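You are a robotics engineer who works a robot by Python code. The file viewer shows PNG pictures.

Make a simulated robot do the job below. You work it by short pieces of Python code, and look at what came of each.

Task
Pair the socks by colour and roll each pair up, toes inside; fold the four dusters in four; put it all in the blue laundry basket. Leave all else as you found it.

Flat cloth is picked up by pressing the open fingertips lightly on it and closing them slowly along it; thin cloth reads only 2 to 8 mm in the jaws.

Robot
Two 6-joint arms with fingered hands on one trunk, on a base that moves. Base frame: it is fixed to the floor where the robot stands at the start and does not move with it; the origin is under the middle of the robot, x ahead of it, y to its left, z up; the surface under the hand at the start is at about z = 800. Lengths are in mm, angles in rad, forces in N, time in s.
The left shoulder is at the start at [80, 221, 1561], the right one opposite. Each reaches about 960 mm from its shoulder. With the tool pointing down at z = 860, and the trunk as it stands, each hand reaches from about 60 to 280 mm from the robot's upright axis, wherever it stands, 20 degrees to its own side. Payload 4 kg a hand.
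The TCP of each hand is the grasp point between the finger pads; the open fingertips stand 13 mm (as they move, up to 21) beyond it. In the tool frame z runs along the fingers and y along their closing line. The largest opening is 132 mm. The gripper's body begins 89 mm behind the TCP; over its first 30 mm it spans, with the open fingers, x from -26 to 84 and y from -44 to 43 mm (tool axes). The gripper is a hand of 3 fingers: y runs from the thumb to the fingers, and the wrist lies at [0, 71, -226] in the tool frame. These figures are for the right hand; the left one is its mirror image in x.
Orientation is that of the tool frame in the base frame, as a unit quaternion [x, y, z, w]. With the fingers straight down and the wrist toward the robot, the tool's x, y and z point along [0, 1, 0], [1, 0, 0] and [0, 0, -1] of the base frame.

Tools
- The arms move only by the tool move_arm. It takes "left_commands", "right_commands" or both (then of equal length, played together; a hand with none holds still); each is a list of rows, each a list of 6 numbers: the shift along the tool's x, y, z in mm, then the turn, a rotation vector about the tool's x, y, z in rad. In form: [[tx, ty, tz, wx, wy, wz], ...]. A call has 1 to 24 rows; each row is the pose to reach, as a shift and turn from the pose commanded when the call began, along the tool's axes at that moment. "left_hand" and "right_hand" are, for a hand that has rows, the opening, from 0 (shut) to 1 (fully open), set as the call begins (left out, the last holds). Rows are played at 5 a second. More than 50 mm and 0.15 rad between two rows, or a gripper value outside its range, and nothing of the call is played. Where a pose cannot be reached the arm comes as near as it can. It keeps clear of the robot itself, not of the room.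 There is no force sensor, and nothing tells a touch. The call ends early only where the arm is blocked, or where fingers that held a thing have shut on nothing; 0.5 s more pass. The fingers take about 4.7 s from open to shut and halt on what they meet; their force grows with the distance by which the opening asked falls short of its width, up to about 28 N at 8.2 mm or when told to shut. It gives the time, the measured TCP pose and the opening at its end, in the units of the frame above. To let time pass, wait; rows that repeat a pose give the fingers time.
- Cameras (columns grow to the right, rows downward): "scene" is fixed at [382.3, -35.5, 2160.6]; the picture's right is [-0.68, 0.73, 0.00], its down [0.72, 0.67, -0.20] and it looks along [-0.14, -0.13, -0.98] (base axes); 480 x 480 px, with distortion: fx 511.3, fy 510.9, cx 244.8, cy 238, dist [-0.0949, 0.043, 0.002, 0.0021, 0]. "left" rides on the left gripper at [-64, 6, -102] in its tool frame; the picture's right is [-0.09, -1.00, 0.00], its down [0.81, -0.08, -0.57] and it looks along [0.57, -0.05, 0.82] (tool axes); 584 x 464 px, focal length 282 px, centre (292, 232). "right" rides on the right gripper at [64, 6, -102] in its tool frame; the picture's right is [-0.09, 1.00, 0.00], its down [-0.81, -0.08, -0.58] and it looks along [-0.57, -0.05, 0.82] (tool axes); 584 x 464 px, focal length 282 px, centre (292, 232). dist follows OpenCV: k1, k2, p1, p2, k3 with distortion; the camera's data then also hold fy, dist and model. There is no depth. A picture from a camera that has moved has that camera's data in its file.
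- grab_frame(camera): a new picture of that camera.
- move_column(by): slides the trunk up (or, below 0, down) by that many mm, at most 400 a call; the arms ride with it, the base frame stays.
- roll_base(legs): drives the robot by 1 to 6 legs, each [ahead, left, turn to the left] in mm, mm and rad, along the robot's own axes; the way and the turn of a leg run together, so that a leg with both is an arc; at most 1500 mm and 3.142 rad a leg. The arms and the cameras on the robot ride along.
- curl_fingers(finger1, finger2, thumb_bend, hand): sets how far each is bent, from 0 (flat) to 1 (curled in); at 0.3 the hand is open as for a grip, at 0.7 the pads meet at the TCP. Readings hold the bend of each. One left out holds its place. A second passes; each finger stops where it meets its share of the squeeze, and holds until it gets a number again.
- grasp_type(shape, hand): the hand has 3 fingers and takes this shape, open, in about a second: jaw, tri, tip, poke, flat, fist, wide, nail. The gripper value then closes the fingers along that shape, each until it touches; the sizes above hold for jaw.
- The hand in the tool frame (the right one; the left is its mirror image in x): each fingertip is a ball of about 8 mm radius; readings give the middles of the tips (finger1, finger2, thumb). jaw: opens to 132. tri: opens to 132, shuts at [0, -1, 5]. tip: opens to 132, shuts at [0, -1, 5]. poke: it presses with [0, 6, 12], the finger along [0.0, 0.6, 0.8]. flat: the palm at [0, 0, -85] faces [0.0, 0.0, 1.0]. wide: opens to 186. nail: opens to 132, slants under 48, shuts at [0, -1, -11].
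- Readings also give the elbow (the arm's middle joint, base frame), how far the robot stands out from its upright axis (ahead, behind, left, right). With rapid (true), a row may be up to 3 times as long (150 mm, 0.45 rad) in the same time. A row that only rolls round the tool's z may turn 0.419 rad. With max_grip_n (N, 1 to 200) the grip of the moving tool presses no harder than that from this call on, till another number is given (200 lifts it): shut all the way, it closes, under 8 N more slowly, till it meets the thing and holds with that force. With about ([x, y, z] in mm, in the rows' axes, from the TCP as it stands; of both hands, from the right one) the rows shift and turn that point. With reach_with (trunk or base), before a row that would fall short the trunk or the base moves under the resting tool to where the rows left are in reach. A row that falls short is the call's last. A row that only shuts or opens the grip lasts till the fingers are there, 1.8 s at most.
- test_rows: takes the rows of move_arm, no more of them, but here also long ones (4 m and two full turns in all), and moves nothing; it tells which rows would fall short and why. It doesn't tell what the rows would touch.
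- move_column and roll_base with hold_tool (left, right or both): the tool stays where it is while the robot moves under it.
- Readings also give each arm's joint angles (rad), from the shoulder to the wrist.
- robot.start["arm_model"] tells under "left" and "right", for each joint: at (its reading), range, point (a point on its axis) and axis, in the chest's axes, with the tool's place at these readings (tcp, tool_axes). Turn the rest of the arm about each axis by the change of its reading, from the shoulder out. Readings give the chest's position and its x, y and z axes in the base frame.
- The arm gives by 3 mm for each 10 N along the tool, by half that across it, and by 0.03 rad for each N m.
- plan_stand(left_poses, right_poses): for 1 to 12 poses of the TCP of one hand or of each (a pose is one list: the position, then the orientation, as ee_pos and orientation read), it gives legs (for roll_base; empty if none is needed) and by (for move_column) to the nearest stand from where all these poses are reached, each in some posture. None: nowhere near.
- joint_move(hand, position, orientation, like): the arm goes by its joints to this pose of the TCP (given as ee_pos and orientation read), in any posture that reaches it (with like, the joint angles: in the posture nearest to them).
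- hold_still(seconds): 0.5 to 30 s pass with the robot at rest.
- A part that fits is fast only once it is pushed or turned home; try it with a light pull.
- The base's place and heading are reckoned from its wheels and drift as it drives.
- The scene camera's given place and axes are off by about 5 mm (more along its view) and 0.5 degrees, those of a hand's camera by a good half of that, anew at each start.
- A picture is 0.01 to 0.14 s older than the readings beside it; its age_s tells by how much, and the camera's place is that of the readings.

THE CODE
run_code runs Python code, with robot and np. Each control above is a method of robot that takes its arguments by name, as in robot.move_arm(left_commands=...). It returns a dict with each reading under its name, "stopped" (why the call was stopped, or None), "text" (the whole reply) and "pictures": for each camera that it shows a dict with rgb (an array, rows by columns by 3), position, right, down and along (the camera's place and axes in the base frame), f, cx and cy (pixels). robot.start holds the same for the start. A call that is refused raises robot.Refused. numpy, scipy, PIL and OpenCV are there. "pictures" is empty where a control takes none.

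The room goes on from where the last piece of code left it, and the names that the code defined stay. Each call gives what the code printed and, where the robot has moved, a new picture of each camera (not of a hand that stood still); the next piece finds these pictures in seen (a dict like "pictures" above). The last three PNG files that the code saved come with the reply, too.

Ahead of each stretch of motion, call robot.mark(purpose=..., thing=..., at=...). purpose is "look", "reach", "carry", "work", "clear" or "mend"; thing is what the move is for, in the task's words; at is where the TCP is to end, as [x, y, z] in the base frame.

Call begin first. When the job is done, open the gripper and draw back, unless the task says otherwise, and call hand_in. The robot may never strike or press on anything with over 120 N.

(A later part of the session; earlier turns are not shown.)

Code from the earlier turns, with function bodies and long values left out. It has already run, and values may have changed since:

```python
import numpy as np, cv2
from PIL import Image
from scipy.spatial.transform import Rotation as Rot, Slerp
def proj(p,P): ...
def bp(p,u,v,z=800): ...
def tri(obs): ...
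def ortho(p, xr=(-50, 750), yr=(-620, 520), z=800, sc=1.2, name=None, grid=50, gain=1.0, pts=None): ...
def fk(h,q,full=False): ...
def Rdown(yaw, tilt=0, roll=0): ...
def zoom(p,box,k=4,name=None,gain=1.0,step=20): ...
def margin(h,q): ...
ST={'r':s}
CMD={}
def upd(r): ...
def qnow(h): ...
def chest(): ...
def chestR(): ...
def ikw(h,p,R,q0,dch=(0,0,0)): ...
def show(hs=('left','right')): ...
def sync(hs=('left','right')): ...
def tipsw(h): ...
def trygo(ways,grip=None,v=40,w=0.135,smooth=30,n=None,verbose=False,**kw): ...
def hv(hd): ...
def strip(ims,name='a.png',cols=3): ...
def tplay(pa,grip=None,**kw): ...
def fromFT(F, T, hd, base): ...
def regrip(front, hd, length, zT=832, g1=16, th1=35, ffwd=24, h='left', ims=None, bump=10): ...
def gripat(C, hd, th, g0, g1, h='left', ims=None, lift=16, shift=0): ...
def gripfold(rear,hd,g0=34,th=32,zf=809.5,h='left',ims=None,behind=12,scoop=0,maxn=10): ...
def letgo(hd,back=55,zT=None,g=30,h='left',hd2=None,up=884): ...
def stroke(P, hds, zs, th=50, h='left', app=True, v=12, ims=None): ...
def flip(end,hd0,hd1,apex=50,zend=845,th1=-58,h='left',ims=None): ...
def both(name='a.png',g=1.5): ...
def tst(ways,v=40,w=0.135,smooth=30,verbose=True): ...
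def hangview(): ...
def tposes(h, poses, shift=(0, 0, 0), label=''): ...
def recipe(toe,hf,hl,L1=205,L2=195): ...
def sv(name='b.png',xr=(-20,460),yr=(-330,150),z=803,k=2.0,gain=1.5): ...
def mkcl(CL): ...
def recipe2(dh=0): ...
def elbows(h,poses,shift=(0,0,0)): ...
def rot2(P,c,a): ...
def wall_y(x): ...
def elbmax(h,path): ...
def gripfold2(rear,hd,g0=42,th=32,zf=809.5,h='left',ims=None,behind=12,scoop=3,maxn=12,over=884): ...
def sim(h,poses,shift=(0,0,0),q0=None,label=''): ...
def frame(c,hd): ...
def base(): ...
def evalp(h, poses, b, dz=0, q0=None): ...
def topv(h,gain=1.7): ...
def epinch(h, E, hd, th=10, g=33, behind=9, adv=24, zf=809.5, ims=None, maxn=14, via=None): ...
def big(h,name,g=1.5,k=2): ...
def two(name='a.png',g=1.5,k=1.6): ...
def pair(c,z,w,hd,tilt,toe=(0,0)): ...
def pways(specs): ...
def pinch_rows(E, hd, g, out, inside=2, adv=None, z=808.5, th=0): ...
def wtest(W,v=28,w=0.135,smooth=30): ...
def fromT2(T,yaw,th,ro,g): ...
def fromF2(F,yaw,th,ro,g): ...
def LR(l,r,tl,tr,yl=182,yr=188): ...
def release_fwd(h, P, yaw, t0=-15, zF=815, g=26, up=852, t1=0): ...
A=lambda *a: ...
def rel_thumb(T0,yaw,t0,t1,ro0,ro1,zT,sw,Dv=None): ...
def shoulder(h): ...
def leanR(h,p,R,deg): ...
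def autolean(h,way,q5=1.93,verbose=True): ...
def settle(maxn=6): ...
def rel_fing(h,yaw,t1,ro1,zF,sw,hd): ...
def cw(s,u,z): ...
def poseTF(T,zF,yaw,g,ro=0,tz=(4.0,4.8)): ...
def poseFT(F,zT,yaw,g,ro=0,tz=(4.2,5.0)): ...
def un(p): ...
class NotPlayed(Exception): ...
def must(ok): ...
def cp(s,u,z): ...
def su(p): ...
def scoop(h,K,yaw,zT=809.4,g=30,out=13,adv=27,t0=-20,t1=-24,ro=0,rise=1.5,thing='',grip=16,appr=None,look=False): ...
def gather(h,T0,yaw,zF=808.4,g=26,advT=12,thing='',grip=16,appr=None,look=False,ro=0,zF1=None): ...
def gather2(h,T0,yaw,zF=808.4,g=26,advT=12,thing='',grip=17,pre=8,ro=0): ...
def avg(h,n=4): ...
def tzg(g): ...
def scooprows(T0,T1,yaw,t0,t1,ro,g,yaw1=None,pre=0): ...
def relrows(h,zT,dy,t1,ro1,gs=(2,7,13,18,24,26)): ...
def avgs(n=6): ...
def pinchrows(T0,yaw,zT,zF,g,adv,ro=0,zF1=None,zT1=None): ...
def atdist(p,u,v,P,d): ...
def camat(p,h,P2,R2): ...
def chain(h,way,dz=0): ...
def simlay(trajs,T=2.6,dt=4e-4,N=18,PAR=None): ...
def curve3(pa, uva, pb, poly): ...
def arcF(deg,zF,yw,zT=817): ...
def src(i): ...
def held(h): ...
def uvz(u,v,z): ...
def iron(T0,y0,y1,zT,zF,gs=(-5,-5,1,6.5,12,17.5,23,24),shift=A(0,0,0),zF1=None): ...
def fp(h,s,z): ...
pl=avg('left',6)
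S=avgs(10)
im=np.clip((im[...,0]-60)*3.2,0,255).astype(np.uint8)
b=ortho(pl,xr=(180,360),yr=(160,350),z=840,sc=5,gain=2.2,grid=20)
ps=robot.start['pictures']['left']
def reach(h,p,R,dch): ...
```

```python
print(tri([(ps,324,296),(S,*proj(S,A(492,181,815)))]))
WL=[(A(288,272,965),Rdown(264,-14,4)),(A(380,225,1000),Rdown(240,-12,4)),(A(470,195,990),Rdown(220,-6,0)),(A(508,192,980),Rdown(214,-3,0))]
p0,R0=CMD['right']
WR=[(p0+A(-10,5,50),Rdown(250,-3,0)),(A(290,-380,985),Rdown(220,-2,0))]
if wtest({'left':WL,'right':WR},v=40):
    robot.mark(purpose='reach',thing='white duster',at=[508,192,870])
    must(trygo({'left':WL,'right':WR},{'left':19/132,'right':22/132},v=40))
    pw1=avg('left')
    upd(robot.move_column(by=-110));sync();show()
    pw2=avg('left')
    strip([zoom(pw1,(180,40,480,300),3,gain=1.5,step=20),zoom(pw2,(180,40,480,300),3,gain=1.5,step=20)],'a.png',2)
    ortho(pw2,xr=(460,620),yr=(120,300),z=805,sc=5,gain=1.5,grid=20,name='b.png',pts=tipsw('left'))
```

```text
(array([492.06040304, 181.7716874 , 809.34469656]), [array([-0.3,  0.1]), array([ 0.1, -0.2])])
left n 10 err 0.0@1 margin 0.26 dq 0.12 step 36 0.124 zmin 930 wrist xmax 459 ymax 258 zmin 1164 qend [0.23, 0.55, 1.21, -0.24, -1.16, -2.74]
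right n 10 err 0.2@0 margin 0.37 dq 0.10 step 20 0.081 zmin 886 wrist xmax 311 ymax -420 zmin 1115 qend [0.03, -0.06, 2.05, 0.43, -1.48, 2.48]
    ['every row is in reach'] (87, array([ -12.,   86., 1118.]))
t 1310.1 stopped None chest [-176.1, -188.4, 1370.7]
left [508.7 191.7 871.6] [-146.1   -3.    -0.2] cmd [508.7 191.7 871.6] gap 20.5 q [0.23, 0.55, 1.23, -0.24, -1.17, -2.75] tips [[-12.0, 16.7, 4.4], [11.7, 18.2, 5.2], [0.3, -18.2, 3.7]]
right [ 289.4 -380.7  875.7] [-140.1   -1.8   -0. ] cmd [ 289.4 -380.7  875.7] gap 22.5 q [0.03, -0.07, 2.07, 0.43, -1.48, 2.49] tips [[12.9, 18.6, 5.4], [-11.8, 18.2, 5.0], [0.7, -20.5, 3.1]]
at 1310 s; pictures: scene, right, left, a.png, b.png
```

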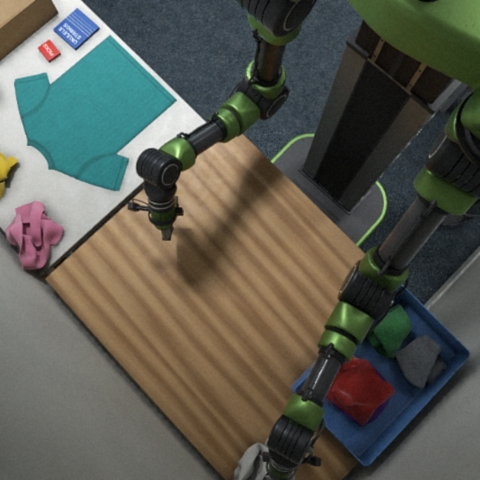

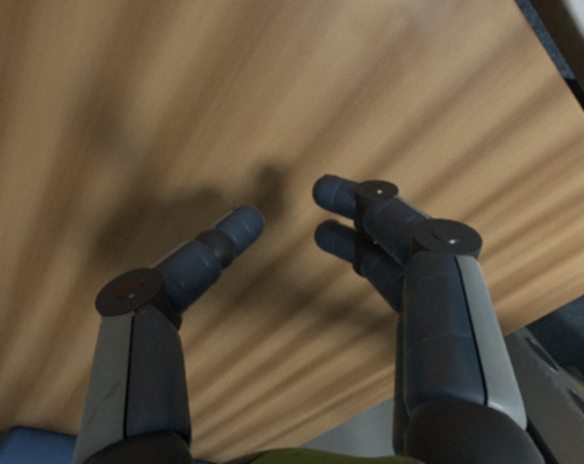

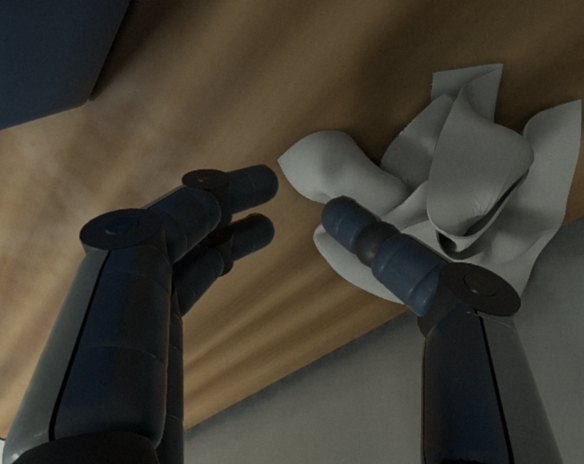

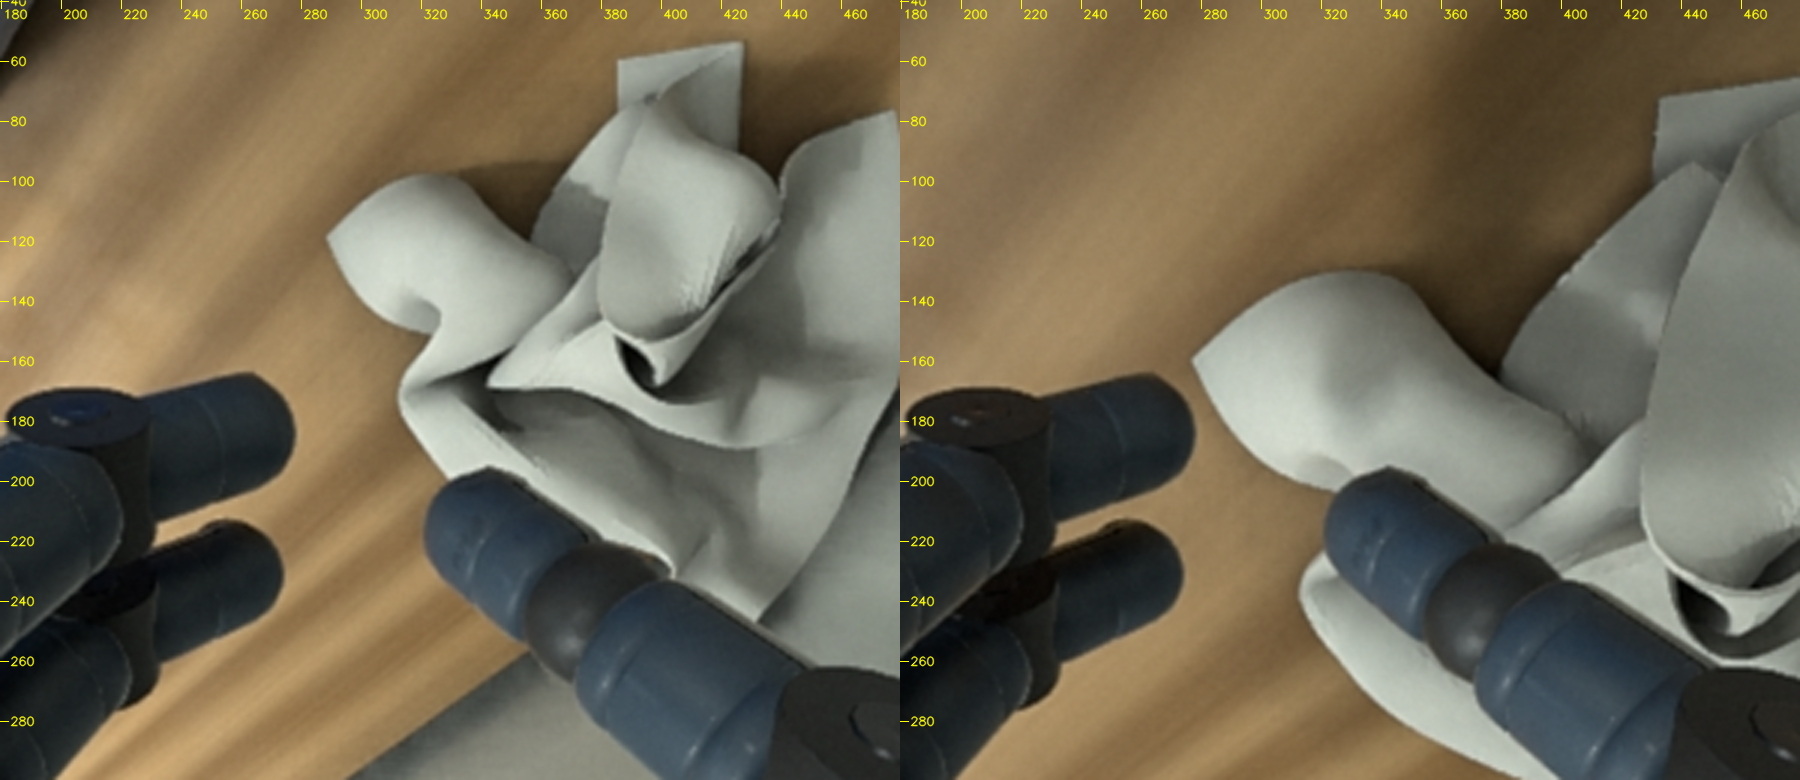

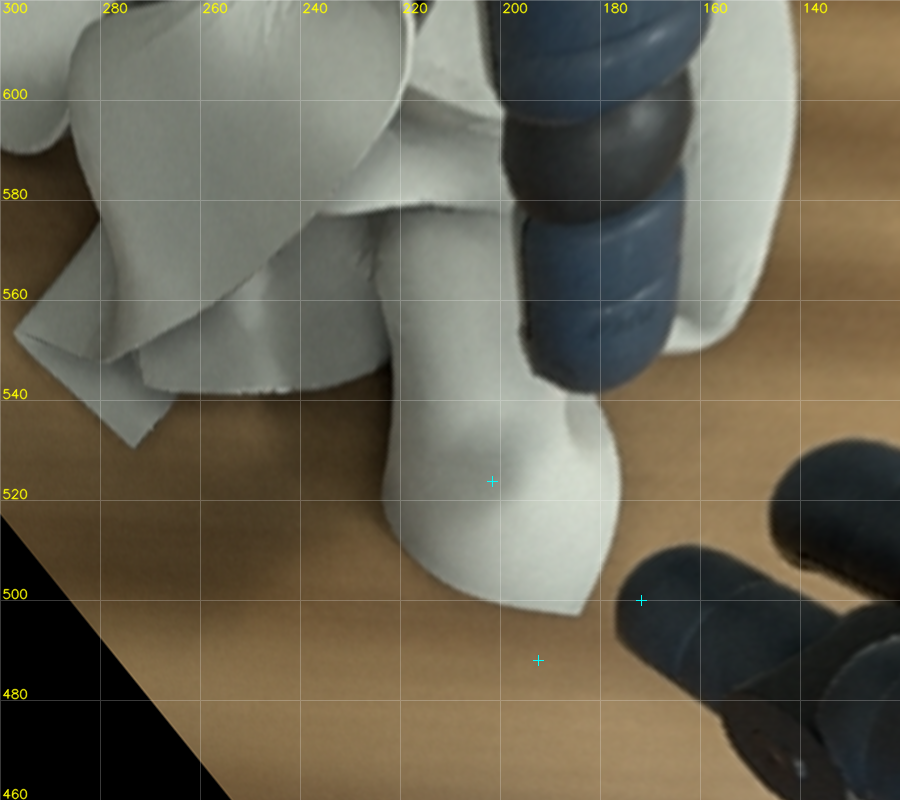

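```python
uS=proj(S,A(492,181,815))
print('tip',tri([(pw1,288.5,118),(pw2,276.5,160),(ps,324,296)]))
print('tip2',tri([(pw2,276.5,160),(ps,324,296)]))
print('dent',tri([(pw1,326,146),(ps,299,317)]))
print('c2',tri([(pw1,385.5,59.5),(pw2,433,72),(ps,297,331)]))
a=ortho(pw1,xr=(470,580),yr=(150,250),z=815,sc=7,gain=1.4,grid=10);b=ortho(pw2,xr=(470,580),yr=(150,250),z=815,sc=7,gain=1.4,grid=10);c=ortho(ps,xr=(470,580),yr=(150,250),z=815,sc=7,gain=1.4,grid=10)
Image.fromarray(np.hstack([a,b,c])).save('a.png')
```

```text
tip (array([494.83351051, 184.82739068, 807.52642218]), [array([-2.1, -0.5]), array([-2.6, -1.9]), array([-2.5,  0.4])])
tip2 (array([493.94981125, 184.24563767, 807.72917863]), [array([-4.3, -2. ]), array([-1.9,  0.3])])
dent (array([530.53853127, 195.0504189 , 840.00165761]), [array([-2.6, -1.4]), array([-1.7,  0.5])])
c2 (array([526.78128195, 272.09841812, 809.1293492 ]), [array([-2.8, -1.2]), array([-3.9, -1.8]), array([-2.6,  1.1])])
at 1310 s; pictures: none, as the robot has not moved
```

View /workdir/runs/start0/a.png

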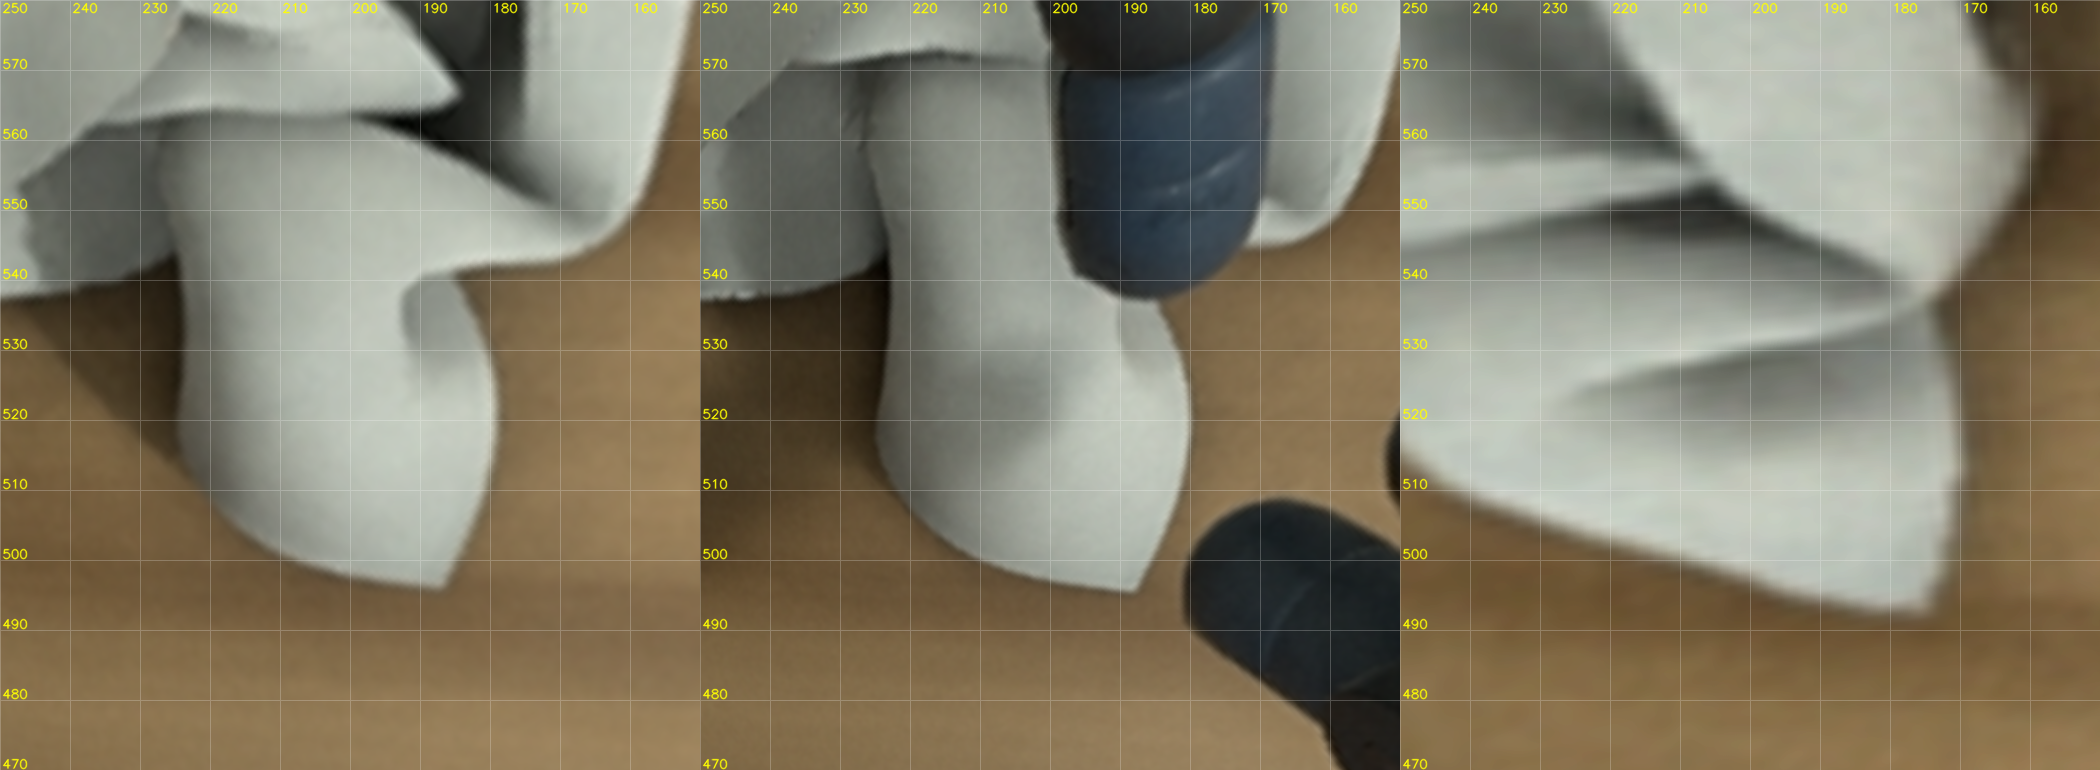

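```python
yw=268;g=21.5;T0=A(510.5,199,807.0)
P,R=poseTF(T0,806.0,yw,g,0,(3.7,4.8))
robot.mark(purpose='reach',thing='white duster: corner',at=P.tolist())
W={'left':[(P+A(0,0,44),Rdown(255,-2,0)),(P+A(0,0,26),R),(P,R)]}
if wtest(W,v=14,smooth=8): must(trygo(W,v=14,smooth=8))
show(('left',));print(np.round(tipsw('left'),1))
pl=avg('left');zoom(pl,(190,100,430,330),4,gain=1.6,step=20,name='r.png')
```

```text
left n 10 err 0.2@9 margin 0.35 dq 0.15 step 14 0.132 zmin 811 wrist xmax 507 ymax 153 zmin 1037 qend [0.13, 0.72, 0.74, -0.7, -1.38, -1.62]
    ['every row is in reach'] (186, array([ 127.,   82., 1073.]))
t 1312.6 stopped None chest [-177.2, -189.0, 1370.8]
left [510.7 179.7 814.3] [-91.9  -0.2   0.2] cmd [509.8 179.3 810.8] gap 21.0 q [0.13, 0.7, 0.78, -0.7, -1.4, -1.64] tips [[-12.0, 16.7, 4.4], [11.7, 18.2, 5.2], [0.5, -18.2, 2.8]]
[[498.2 163.4 809.9]
 [521.8 161.1 809.2]
 [511.8 197.9 811.4]]
at 1313 s; pictures: scene, left, r.png
```

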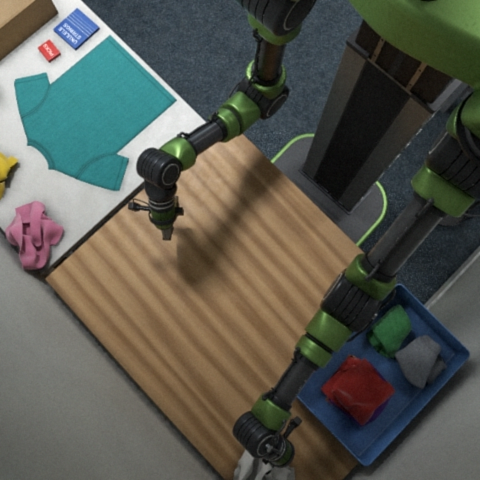

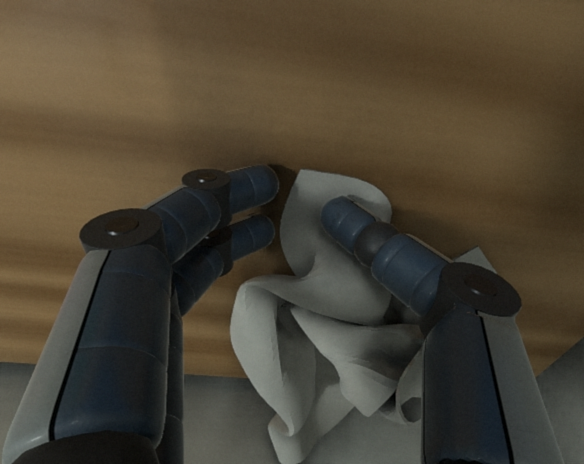

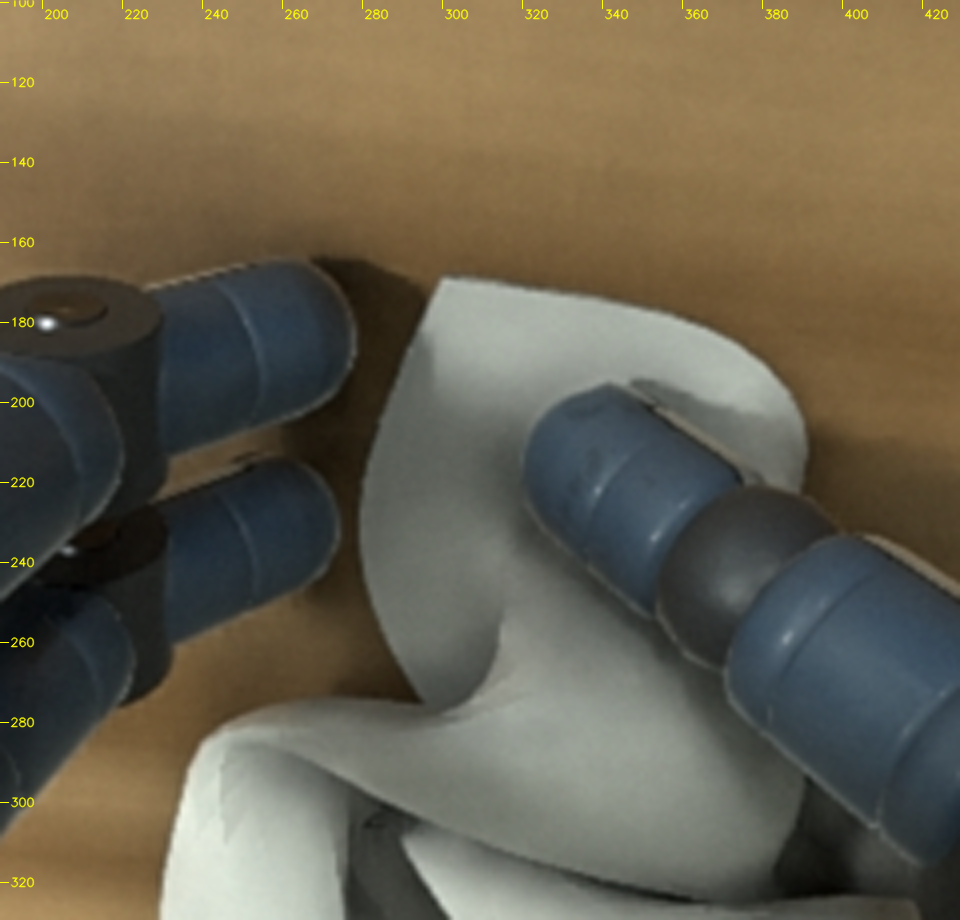

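```python
rows=pinchrows(T0,yw,806.3,806.2,g,2,zT1=807.5,zF1=807.0)
robot.mark(purpose='work',thing='white duster: pinch the corner',at=rows[-1][0].tolist())
must(tplay({'left':rows},{'left':0},max_grip_n=18))
print(np.round(tipsw('left'),1),ST['r']['left_fingertips']);i0=zoom(avg('left'),(200,100,420,330),4,gain=1.7,step=20)
p0,R0=CMD['left']
must(trygo({'left':[(p0+A(0,0,14),R0),(p0+A(-4,-10,38),Rdown(262,-3,2))]},v=14,smooth=8))
show(('left',))
strip([i0,zoom(avg('left'),(200,100,420,330),4,gain=1.7,step=20)],'r.png',2)
```

```text
[[499.  187.4 809.7]
 [523.7 187.1 808.8]
 [512.1 191.5 811.9]] [[-12.3, 1.1, 4.1], [12.4, 0.6, 5.0], [0.7, -3.4, 1.8]]
t 1315.8 stopped None chest [-175.8, -188.4, 1370.6]
left [505.8 179.4 849.5] [-98.   -3.1   2.3] cmd [506.2 179.1 849.9] gap 0.0 q [0.16, 0.61, 1.05, -0.61, -1.44, -1.84] tips [[-12.3, 1.1, 4.1], [12.4, 0.6, 5.0], [0.7, -3.4, 1.8]]
at 1316 s; pictures: scene, left, r.png
```

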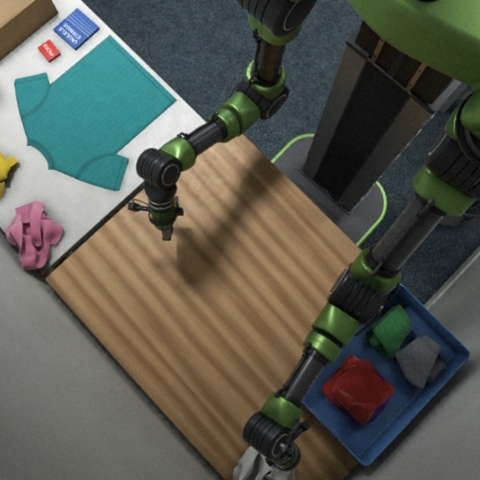

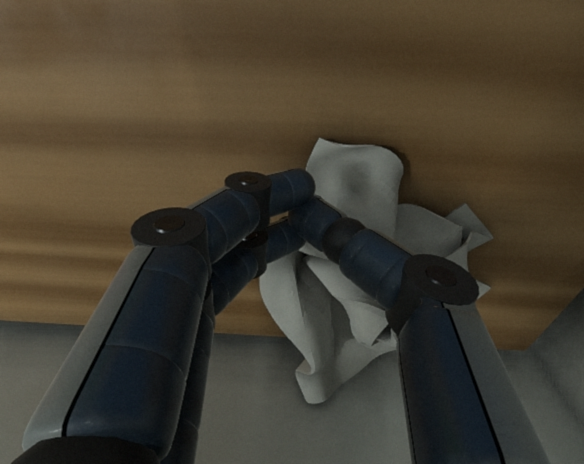

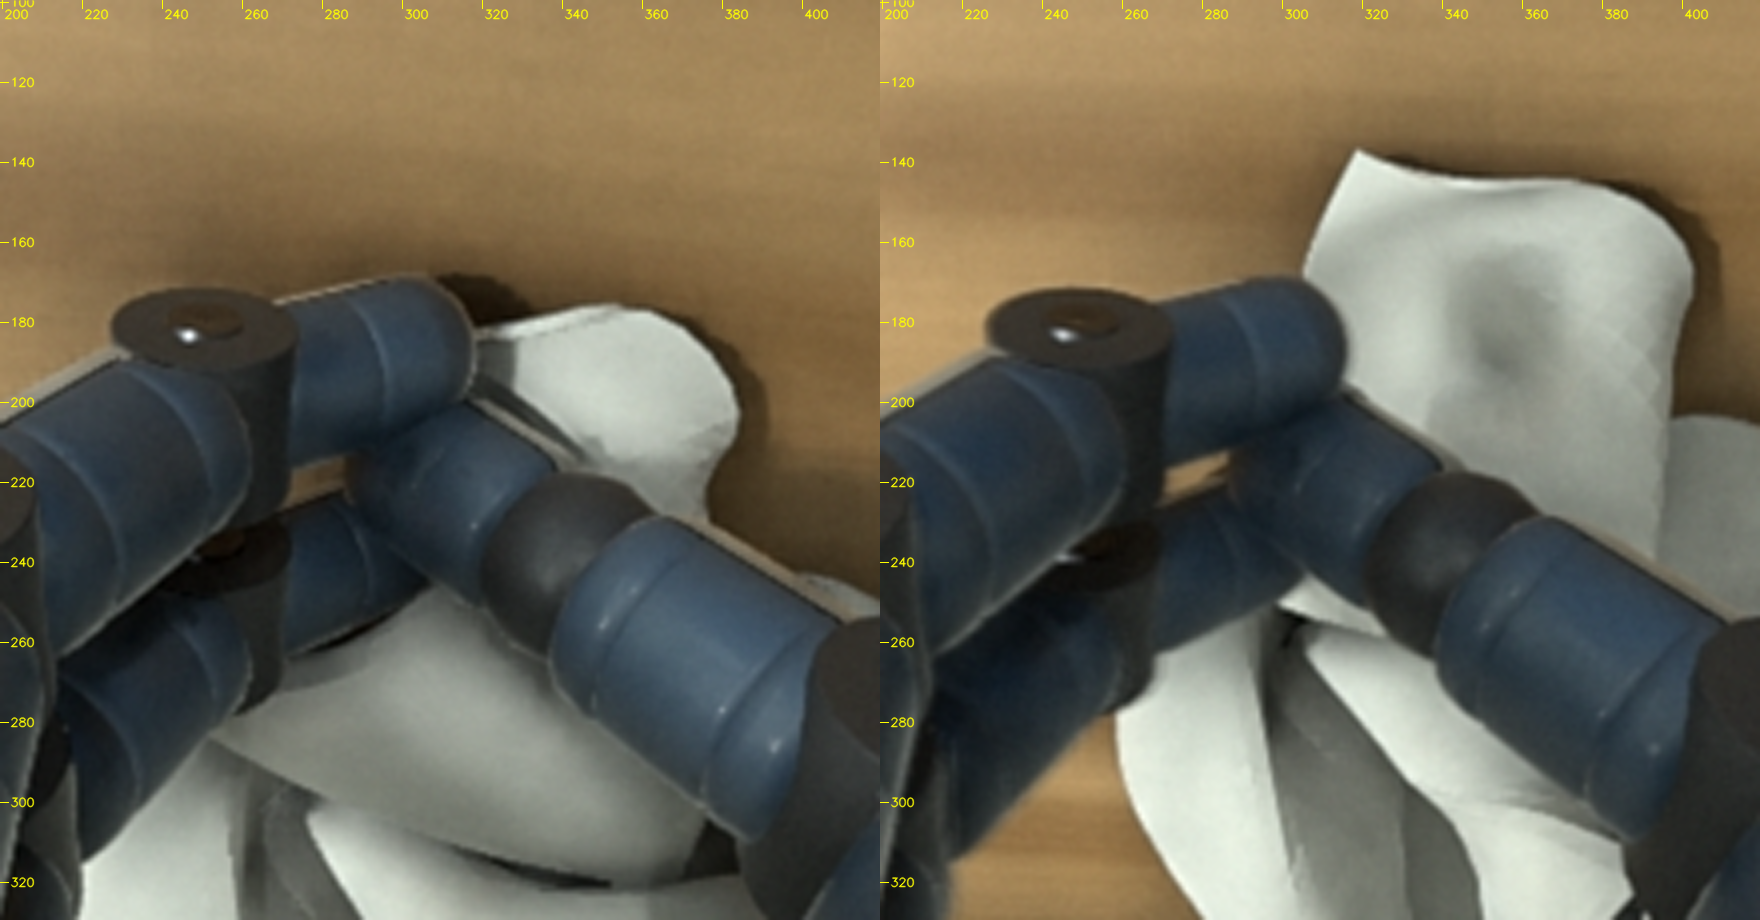

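```python
pl=avg('left');S=avgs()
a=ortho(pl,xr=(470,580),yr=(150,260),z=808,sc=7,gain=1.5,grid=10,pts=tipsw('left'));b=ortho(S,xr=(470,580),yr=(150,260),z=808,sc=7,gain=1.5,grid=10)
Image.fromarray(np.hstack([a,b])).save('c.png')
for z in (803,810,817): print(np.round(bp(pl,319,137,z),1))
```

```text
[486.4 191.6 803. ]
[484.1 191.4 810. ]
[481.8 191.3 817. ]
at 1316 s; pictures: c.png
```

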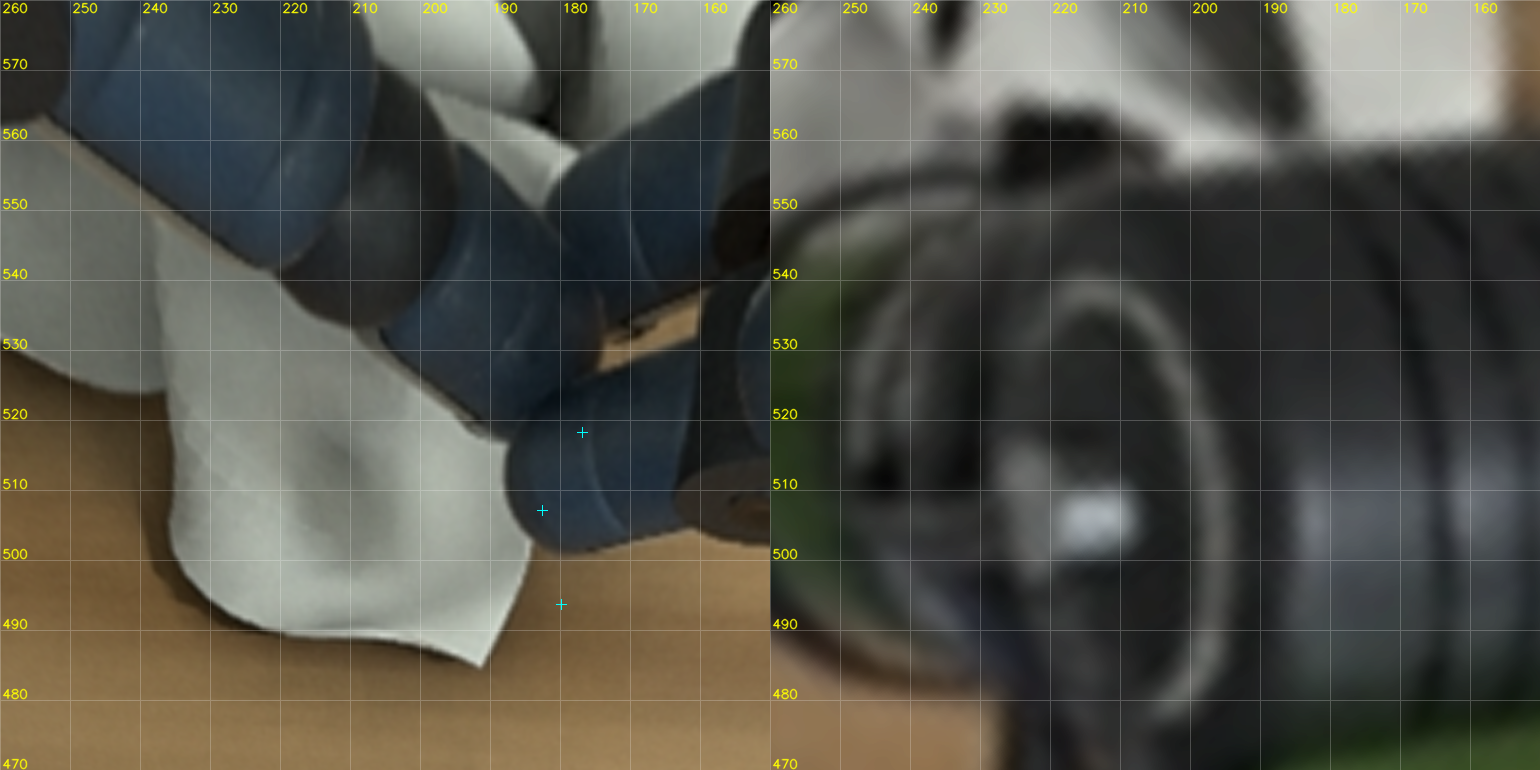

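```python
yw=254;g=21.5;T0=A(507.5,208.5,805.2)
P,R=poseTF(T0,807.2,yw,g,0,(3.0,4.8))
robot.mark(purpose='mend',thing='white duster: corner',at=P.tolist())
must(tplay({'left':[(P+A(2,-6,34),Rdown(259,-4,1)),(P+A(1,-2,29),Rdown(256,-5,0)),(P+A(0,0,22),R),(P+A(0,0,14),R),(P+A(0,0,6),R),(P,R)]},{'left':g/132}))
print(np.round(tipsw('left'),1),ST['r']['left_fingertips'])
pl=avg('left');zoom(pl,(190,100,430,330),4,gain=1.6,step=20,name='r.png')
```

```text
[[486.6 176.7 813. ]
 [508.7 170.1 813.2]
 [507.4 208.3 812.2]] [[-11.6, 18.9, 4.6], [11.5, 19.2, 4.5], [-0.3, -17.1, 2.3]]
at 1318 s; pictures: scene, left, r.png
```

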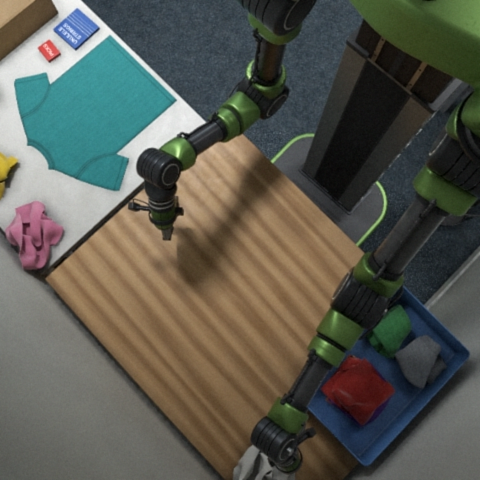

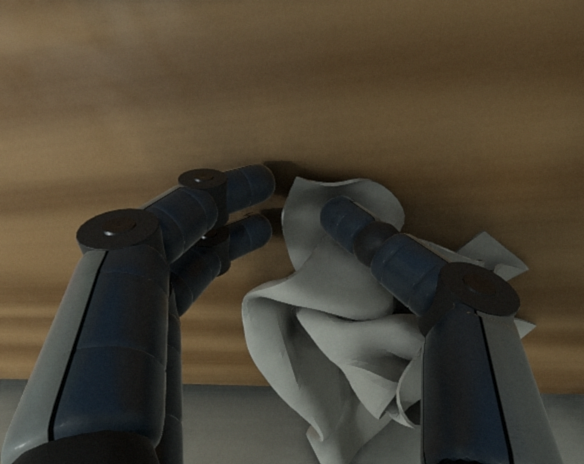

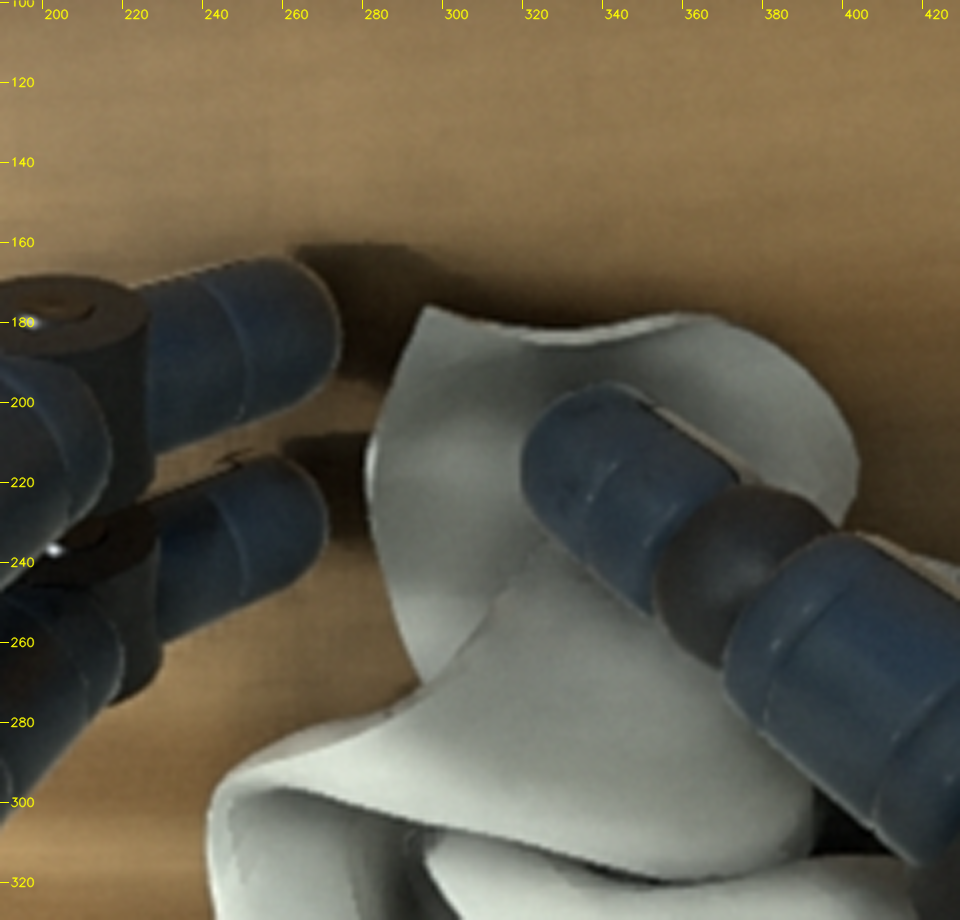

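```python
rows=[poseTF(T0+A(0,0,1.2),805.0,yw,g,0,(2.6,4.6))]*2
must(tplay({'left':rows}))
print(np.round(tipsw('left'),1));i0=zoom(avg('left'),(200,120,420,330),4,gain=1.7,step=20)
rows=[poseTF(T0+A(0,0,1.2),805.0,yw,gg,0,(2.6,4.8)) for gg in (16,12.5,12.5)]
must(tplay({'left':rows},{'left':12.5/132}))
print(np.round(tipsw('left'),1),ST['r']['left_fingertips'])
strip([i0,zoom(avg('left'),(200,120,420,330),4,gain=1.7,step=20)],'r.png',2)
```

```text
[[486.2 174.7 810.5]
 [508.3 168.1 810.6]
 [507.  208.1 810.8]]
[[490.9 190.2 808.2]
 [514.9 183.2 809.7]
 [506.1 199.5 811.2]] [[-12.0, 7.4, 3.0], [13.0, 7.6, 1.6], [0.1, -5.6, -0.2]]
at 1320 s; pictures: scene, left, r.png
```

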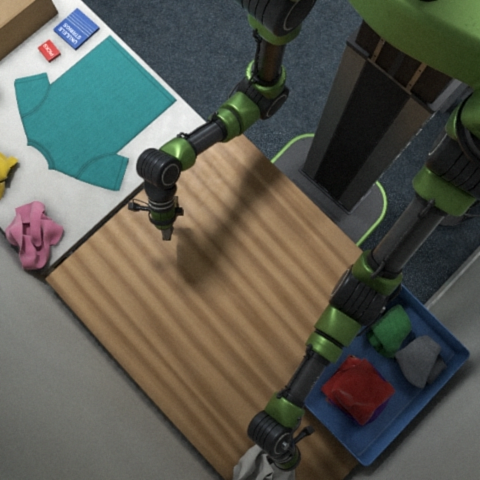

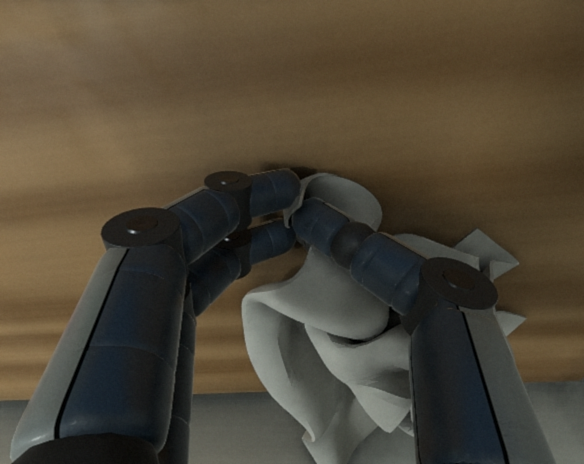

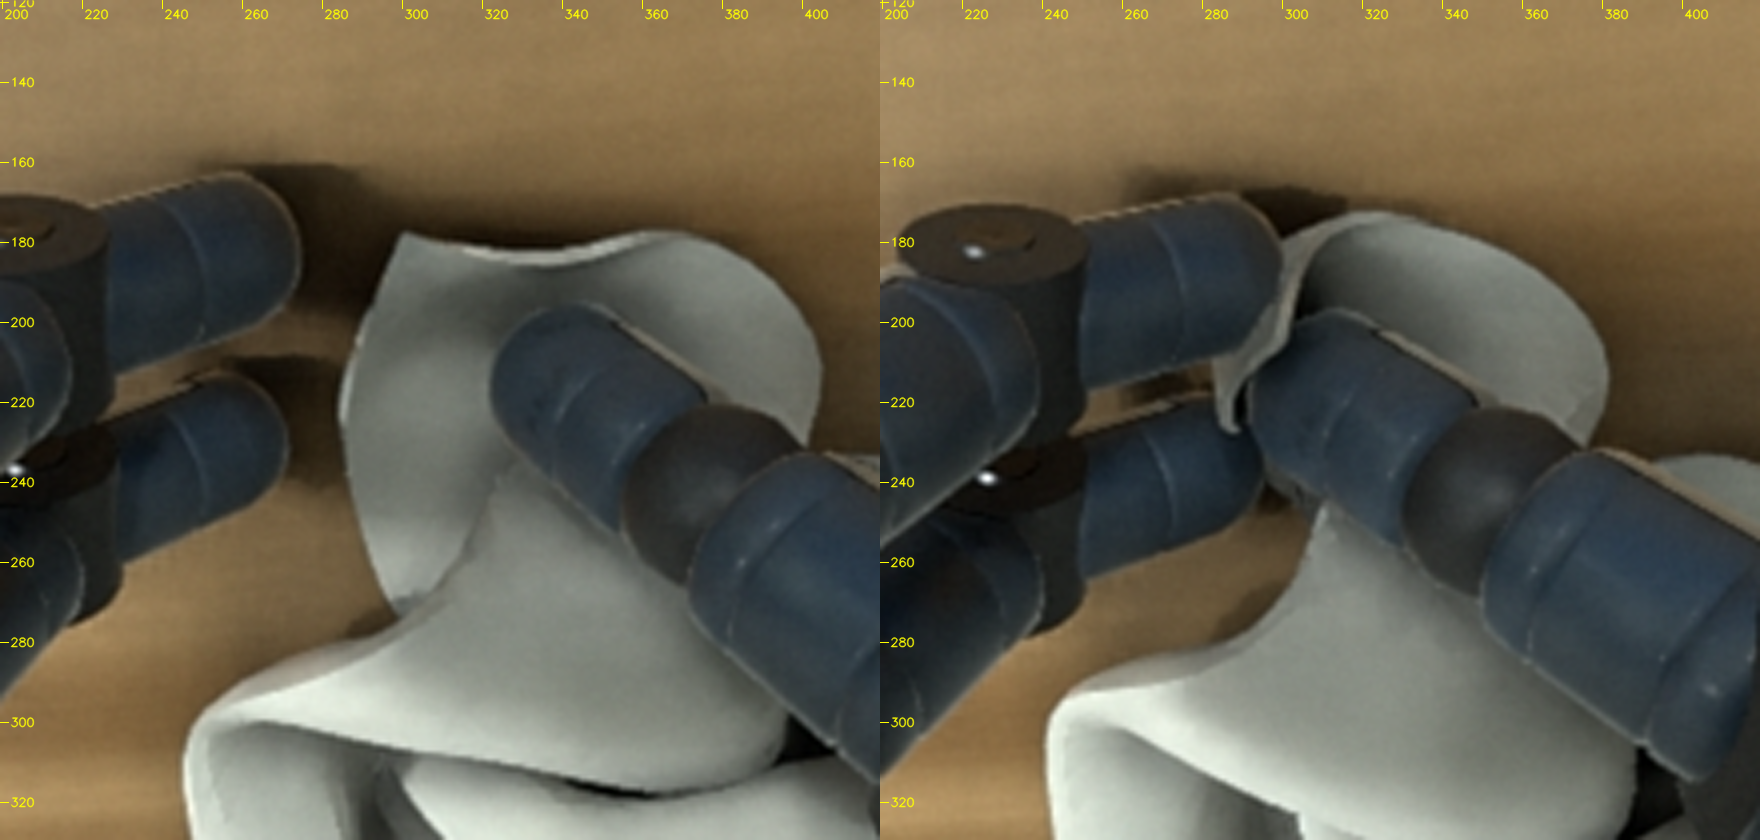

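```python
p0,R0=CMD['left']
must(tplay({'left':[(p0+A(0,0,z),R0) for z in (0.5,1.5,2.5,3)]},{'left':0},max_grip_n=18))
print(np.round(tipsw('left'),1),ST['r']['left_fingertips']);i0=zoom(avg('left'),(200,100,420,330),4,gain=1.7,step=20)
p0,R0=CMD['left']
robot.mark(purpose='carry',thing='white duster',at=(p0+A(-4,-10,40)).tolist())
must(trygo({'left':[(p0+A(0,0,14),R0),(p0+A(-4,-10,40),Rdown(250,-3,2))]},v=14,smooth=8))
show(('left',))
strip([i0,zoom(avg('left'),(200,100,420,330),4,gain=1.7,step=20)],'r.png',2)
```

```text
[[490.  190.  808.8]
 [513.4 184.  809.4]
 [505.6 197.7 811.7]] [[-12.5, 7.1, 3.1], [11.6, 6.5, 2.6], [0.4, -4.5, 0.0]]
t 1322.7 stopped None chest [-175.9, -188.5, 1370.6]
left [499.3 183.7 851.5] [-109.6   -3.2    2.1] cmd [499.3 183.9 852.4] gap 7.0 q [0.18, 0.56, 1.14, -0.54, -1.36, -2.05] tips [[-12.5, 7.1, 3.1], [11.7, 6.1, 3.1], [0.4, -4.5, 0.0]]
at 1323 s; pictures: scene, left, r.png
```

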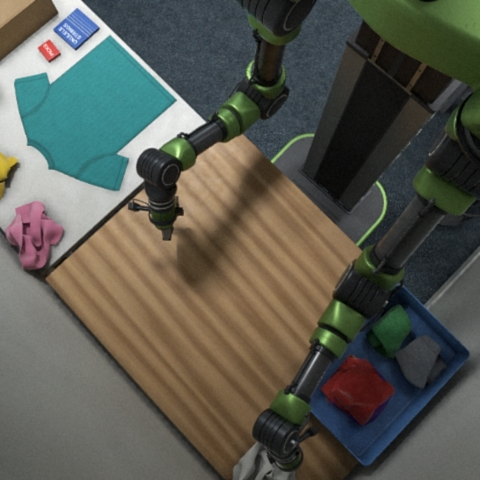

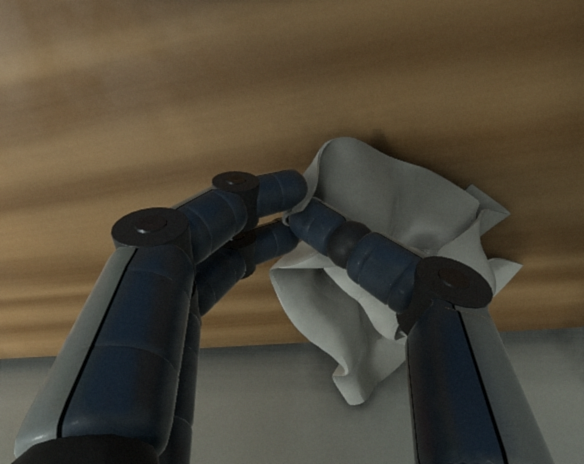

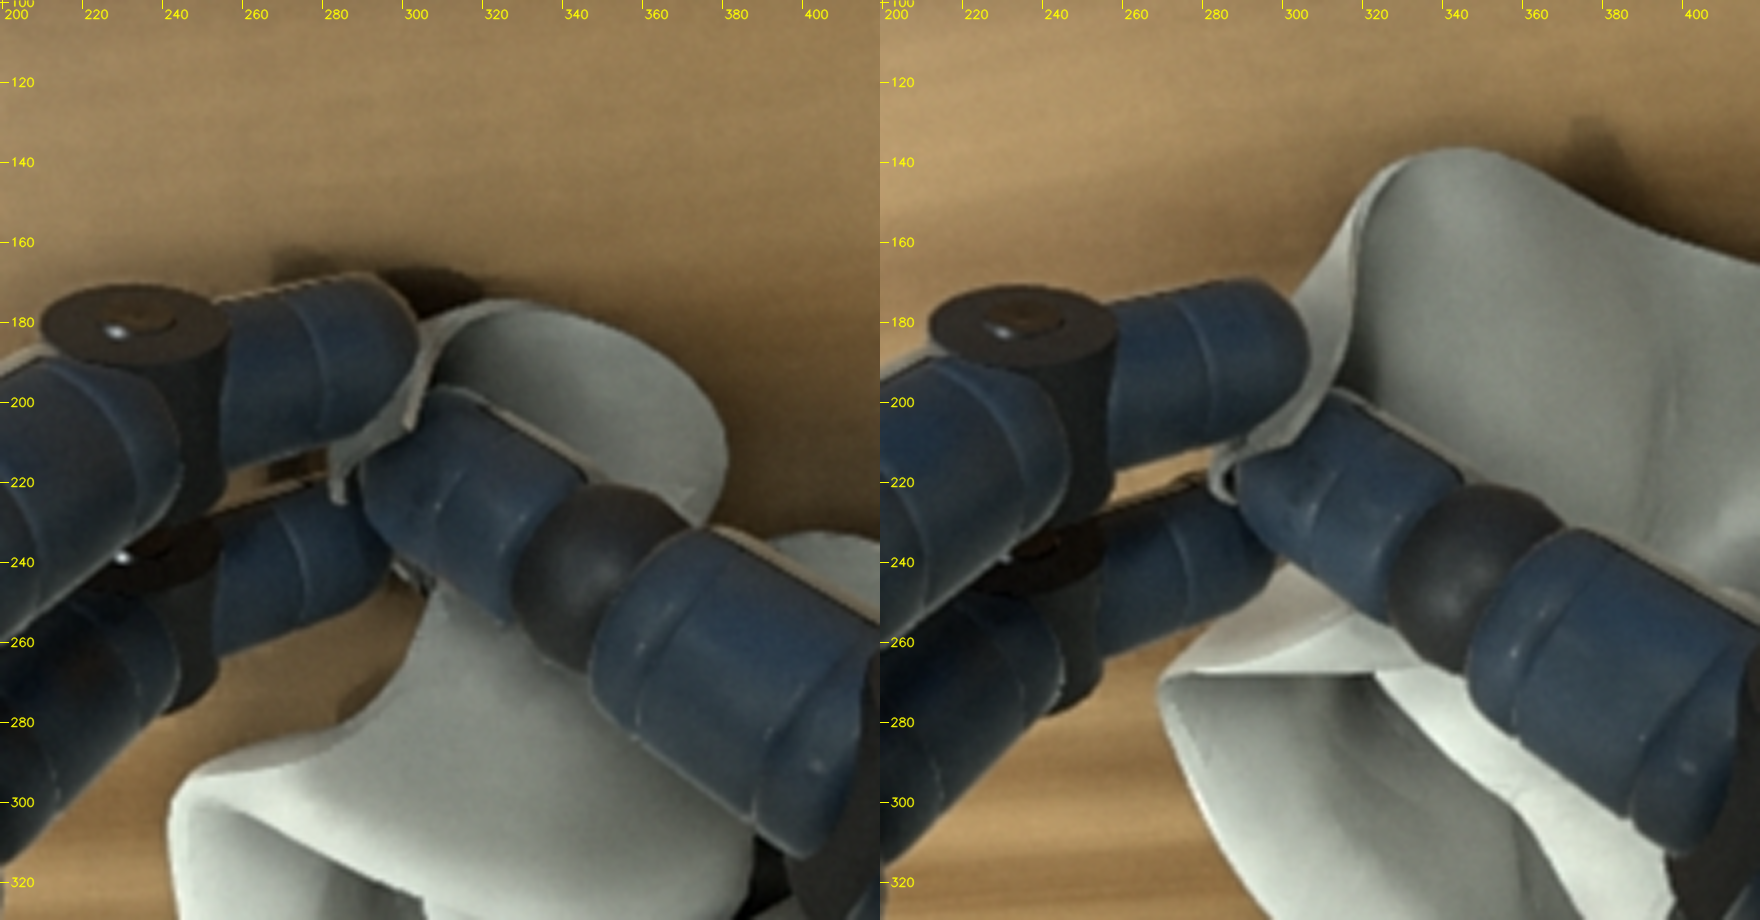

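```python
robot.mark(purpose='carry',thing='white duster',at=[335,-150,1140])
upd(robot.move_column(by=110));sync()
way=[(A(490,120,1030),Rdown(238,-10,2)),(A(460,20,1100),Rdown(222,-16,2)),(A(400,-80,1135),Rdown(208,-20,0)),(A(335,-150,1140),Rdown(200,-22,0))]
way=autolean('left',way)
if wtest({'left':way},v=32):
    must(trygo({'left':way},v=32));settle();show()
    two('g.png',1.6,1.5);sv('b.png',xr=(120,560),yr=(-440,60),k=2,gain=1.5)
```

```text
left leans [0, 0, 6, 14] [[-122.0, -10.0, 2.0], [-138.0, -16.0, 2.0], [-153.2, -15.4, 4.1], [-162.8, -11.5, 9.7]]
left n 15 err 0.3@14 margin 0.09 dq 0.08 step 31 0.081 zmin 974 wrist xmax 470 ymax 126 zmin 1205 qend [-0.37, 0.37, 2.04, -0.21, -1.91, -2.52]
    ['every row is in reach'] (213, array([ 131.,   71., 1184.]))
settle 5 0
t 1329.1 stopped None chest [-176.3, -189.5, 1481.0]
left [ 332.2 -149.7 1139.7] [-162.9  -11.2    9.7] cmd [ 335. -150. 1140.] gap 6.2 q [-0.36, 0.35, 2.07, -0.22, -1.92, -2.52] tips [[-11.7, 3.6, 1.5], [11.7, 6.1, 3.1], [0.2, -4.4, 0.4]]
right [ 289.6 -381.4  984.9] [-140.1   -1.8   -0. ] cmd [ 289.  -380.3  984.5] gap 22.5 q [0.03, -0.07, 2.07, 0.43, -1.48, 2.49] tips [[12.9, 18.6, 5.4], [-11.8, 18.2, 5.0], [0.7, -20.5, 3.1]]
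at 1333 s; pictures: scene, right, left, g.png, b.png
```

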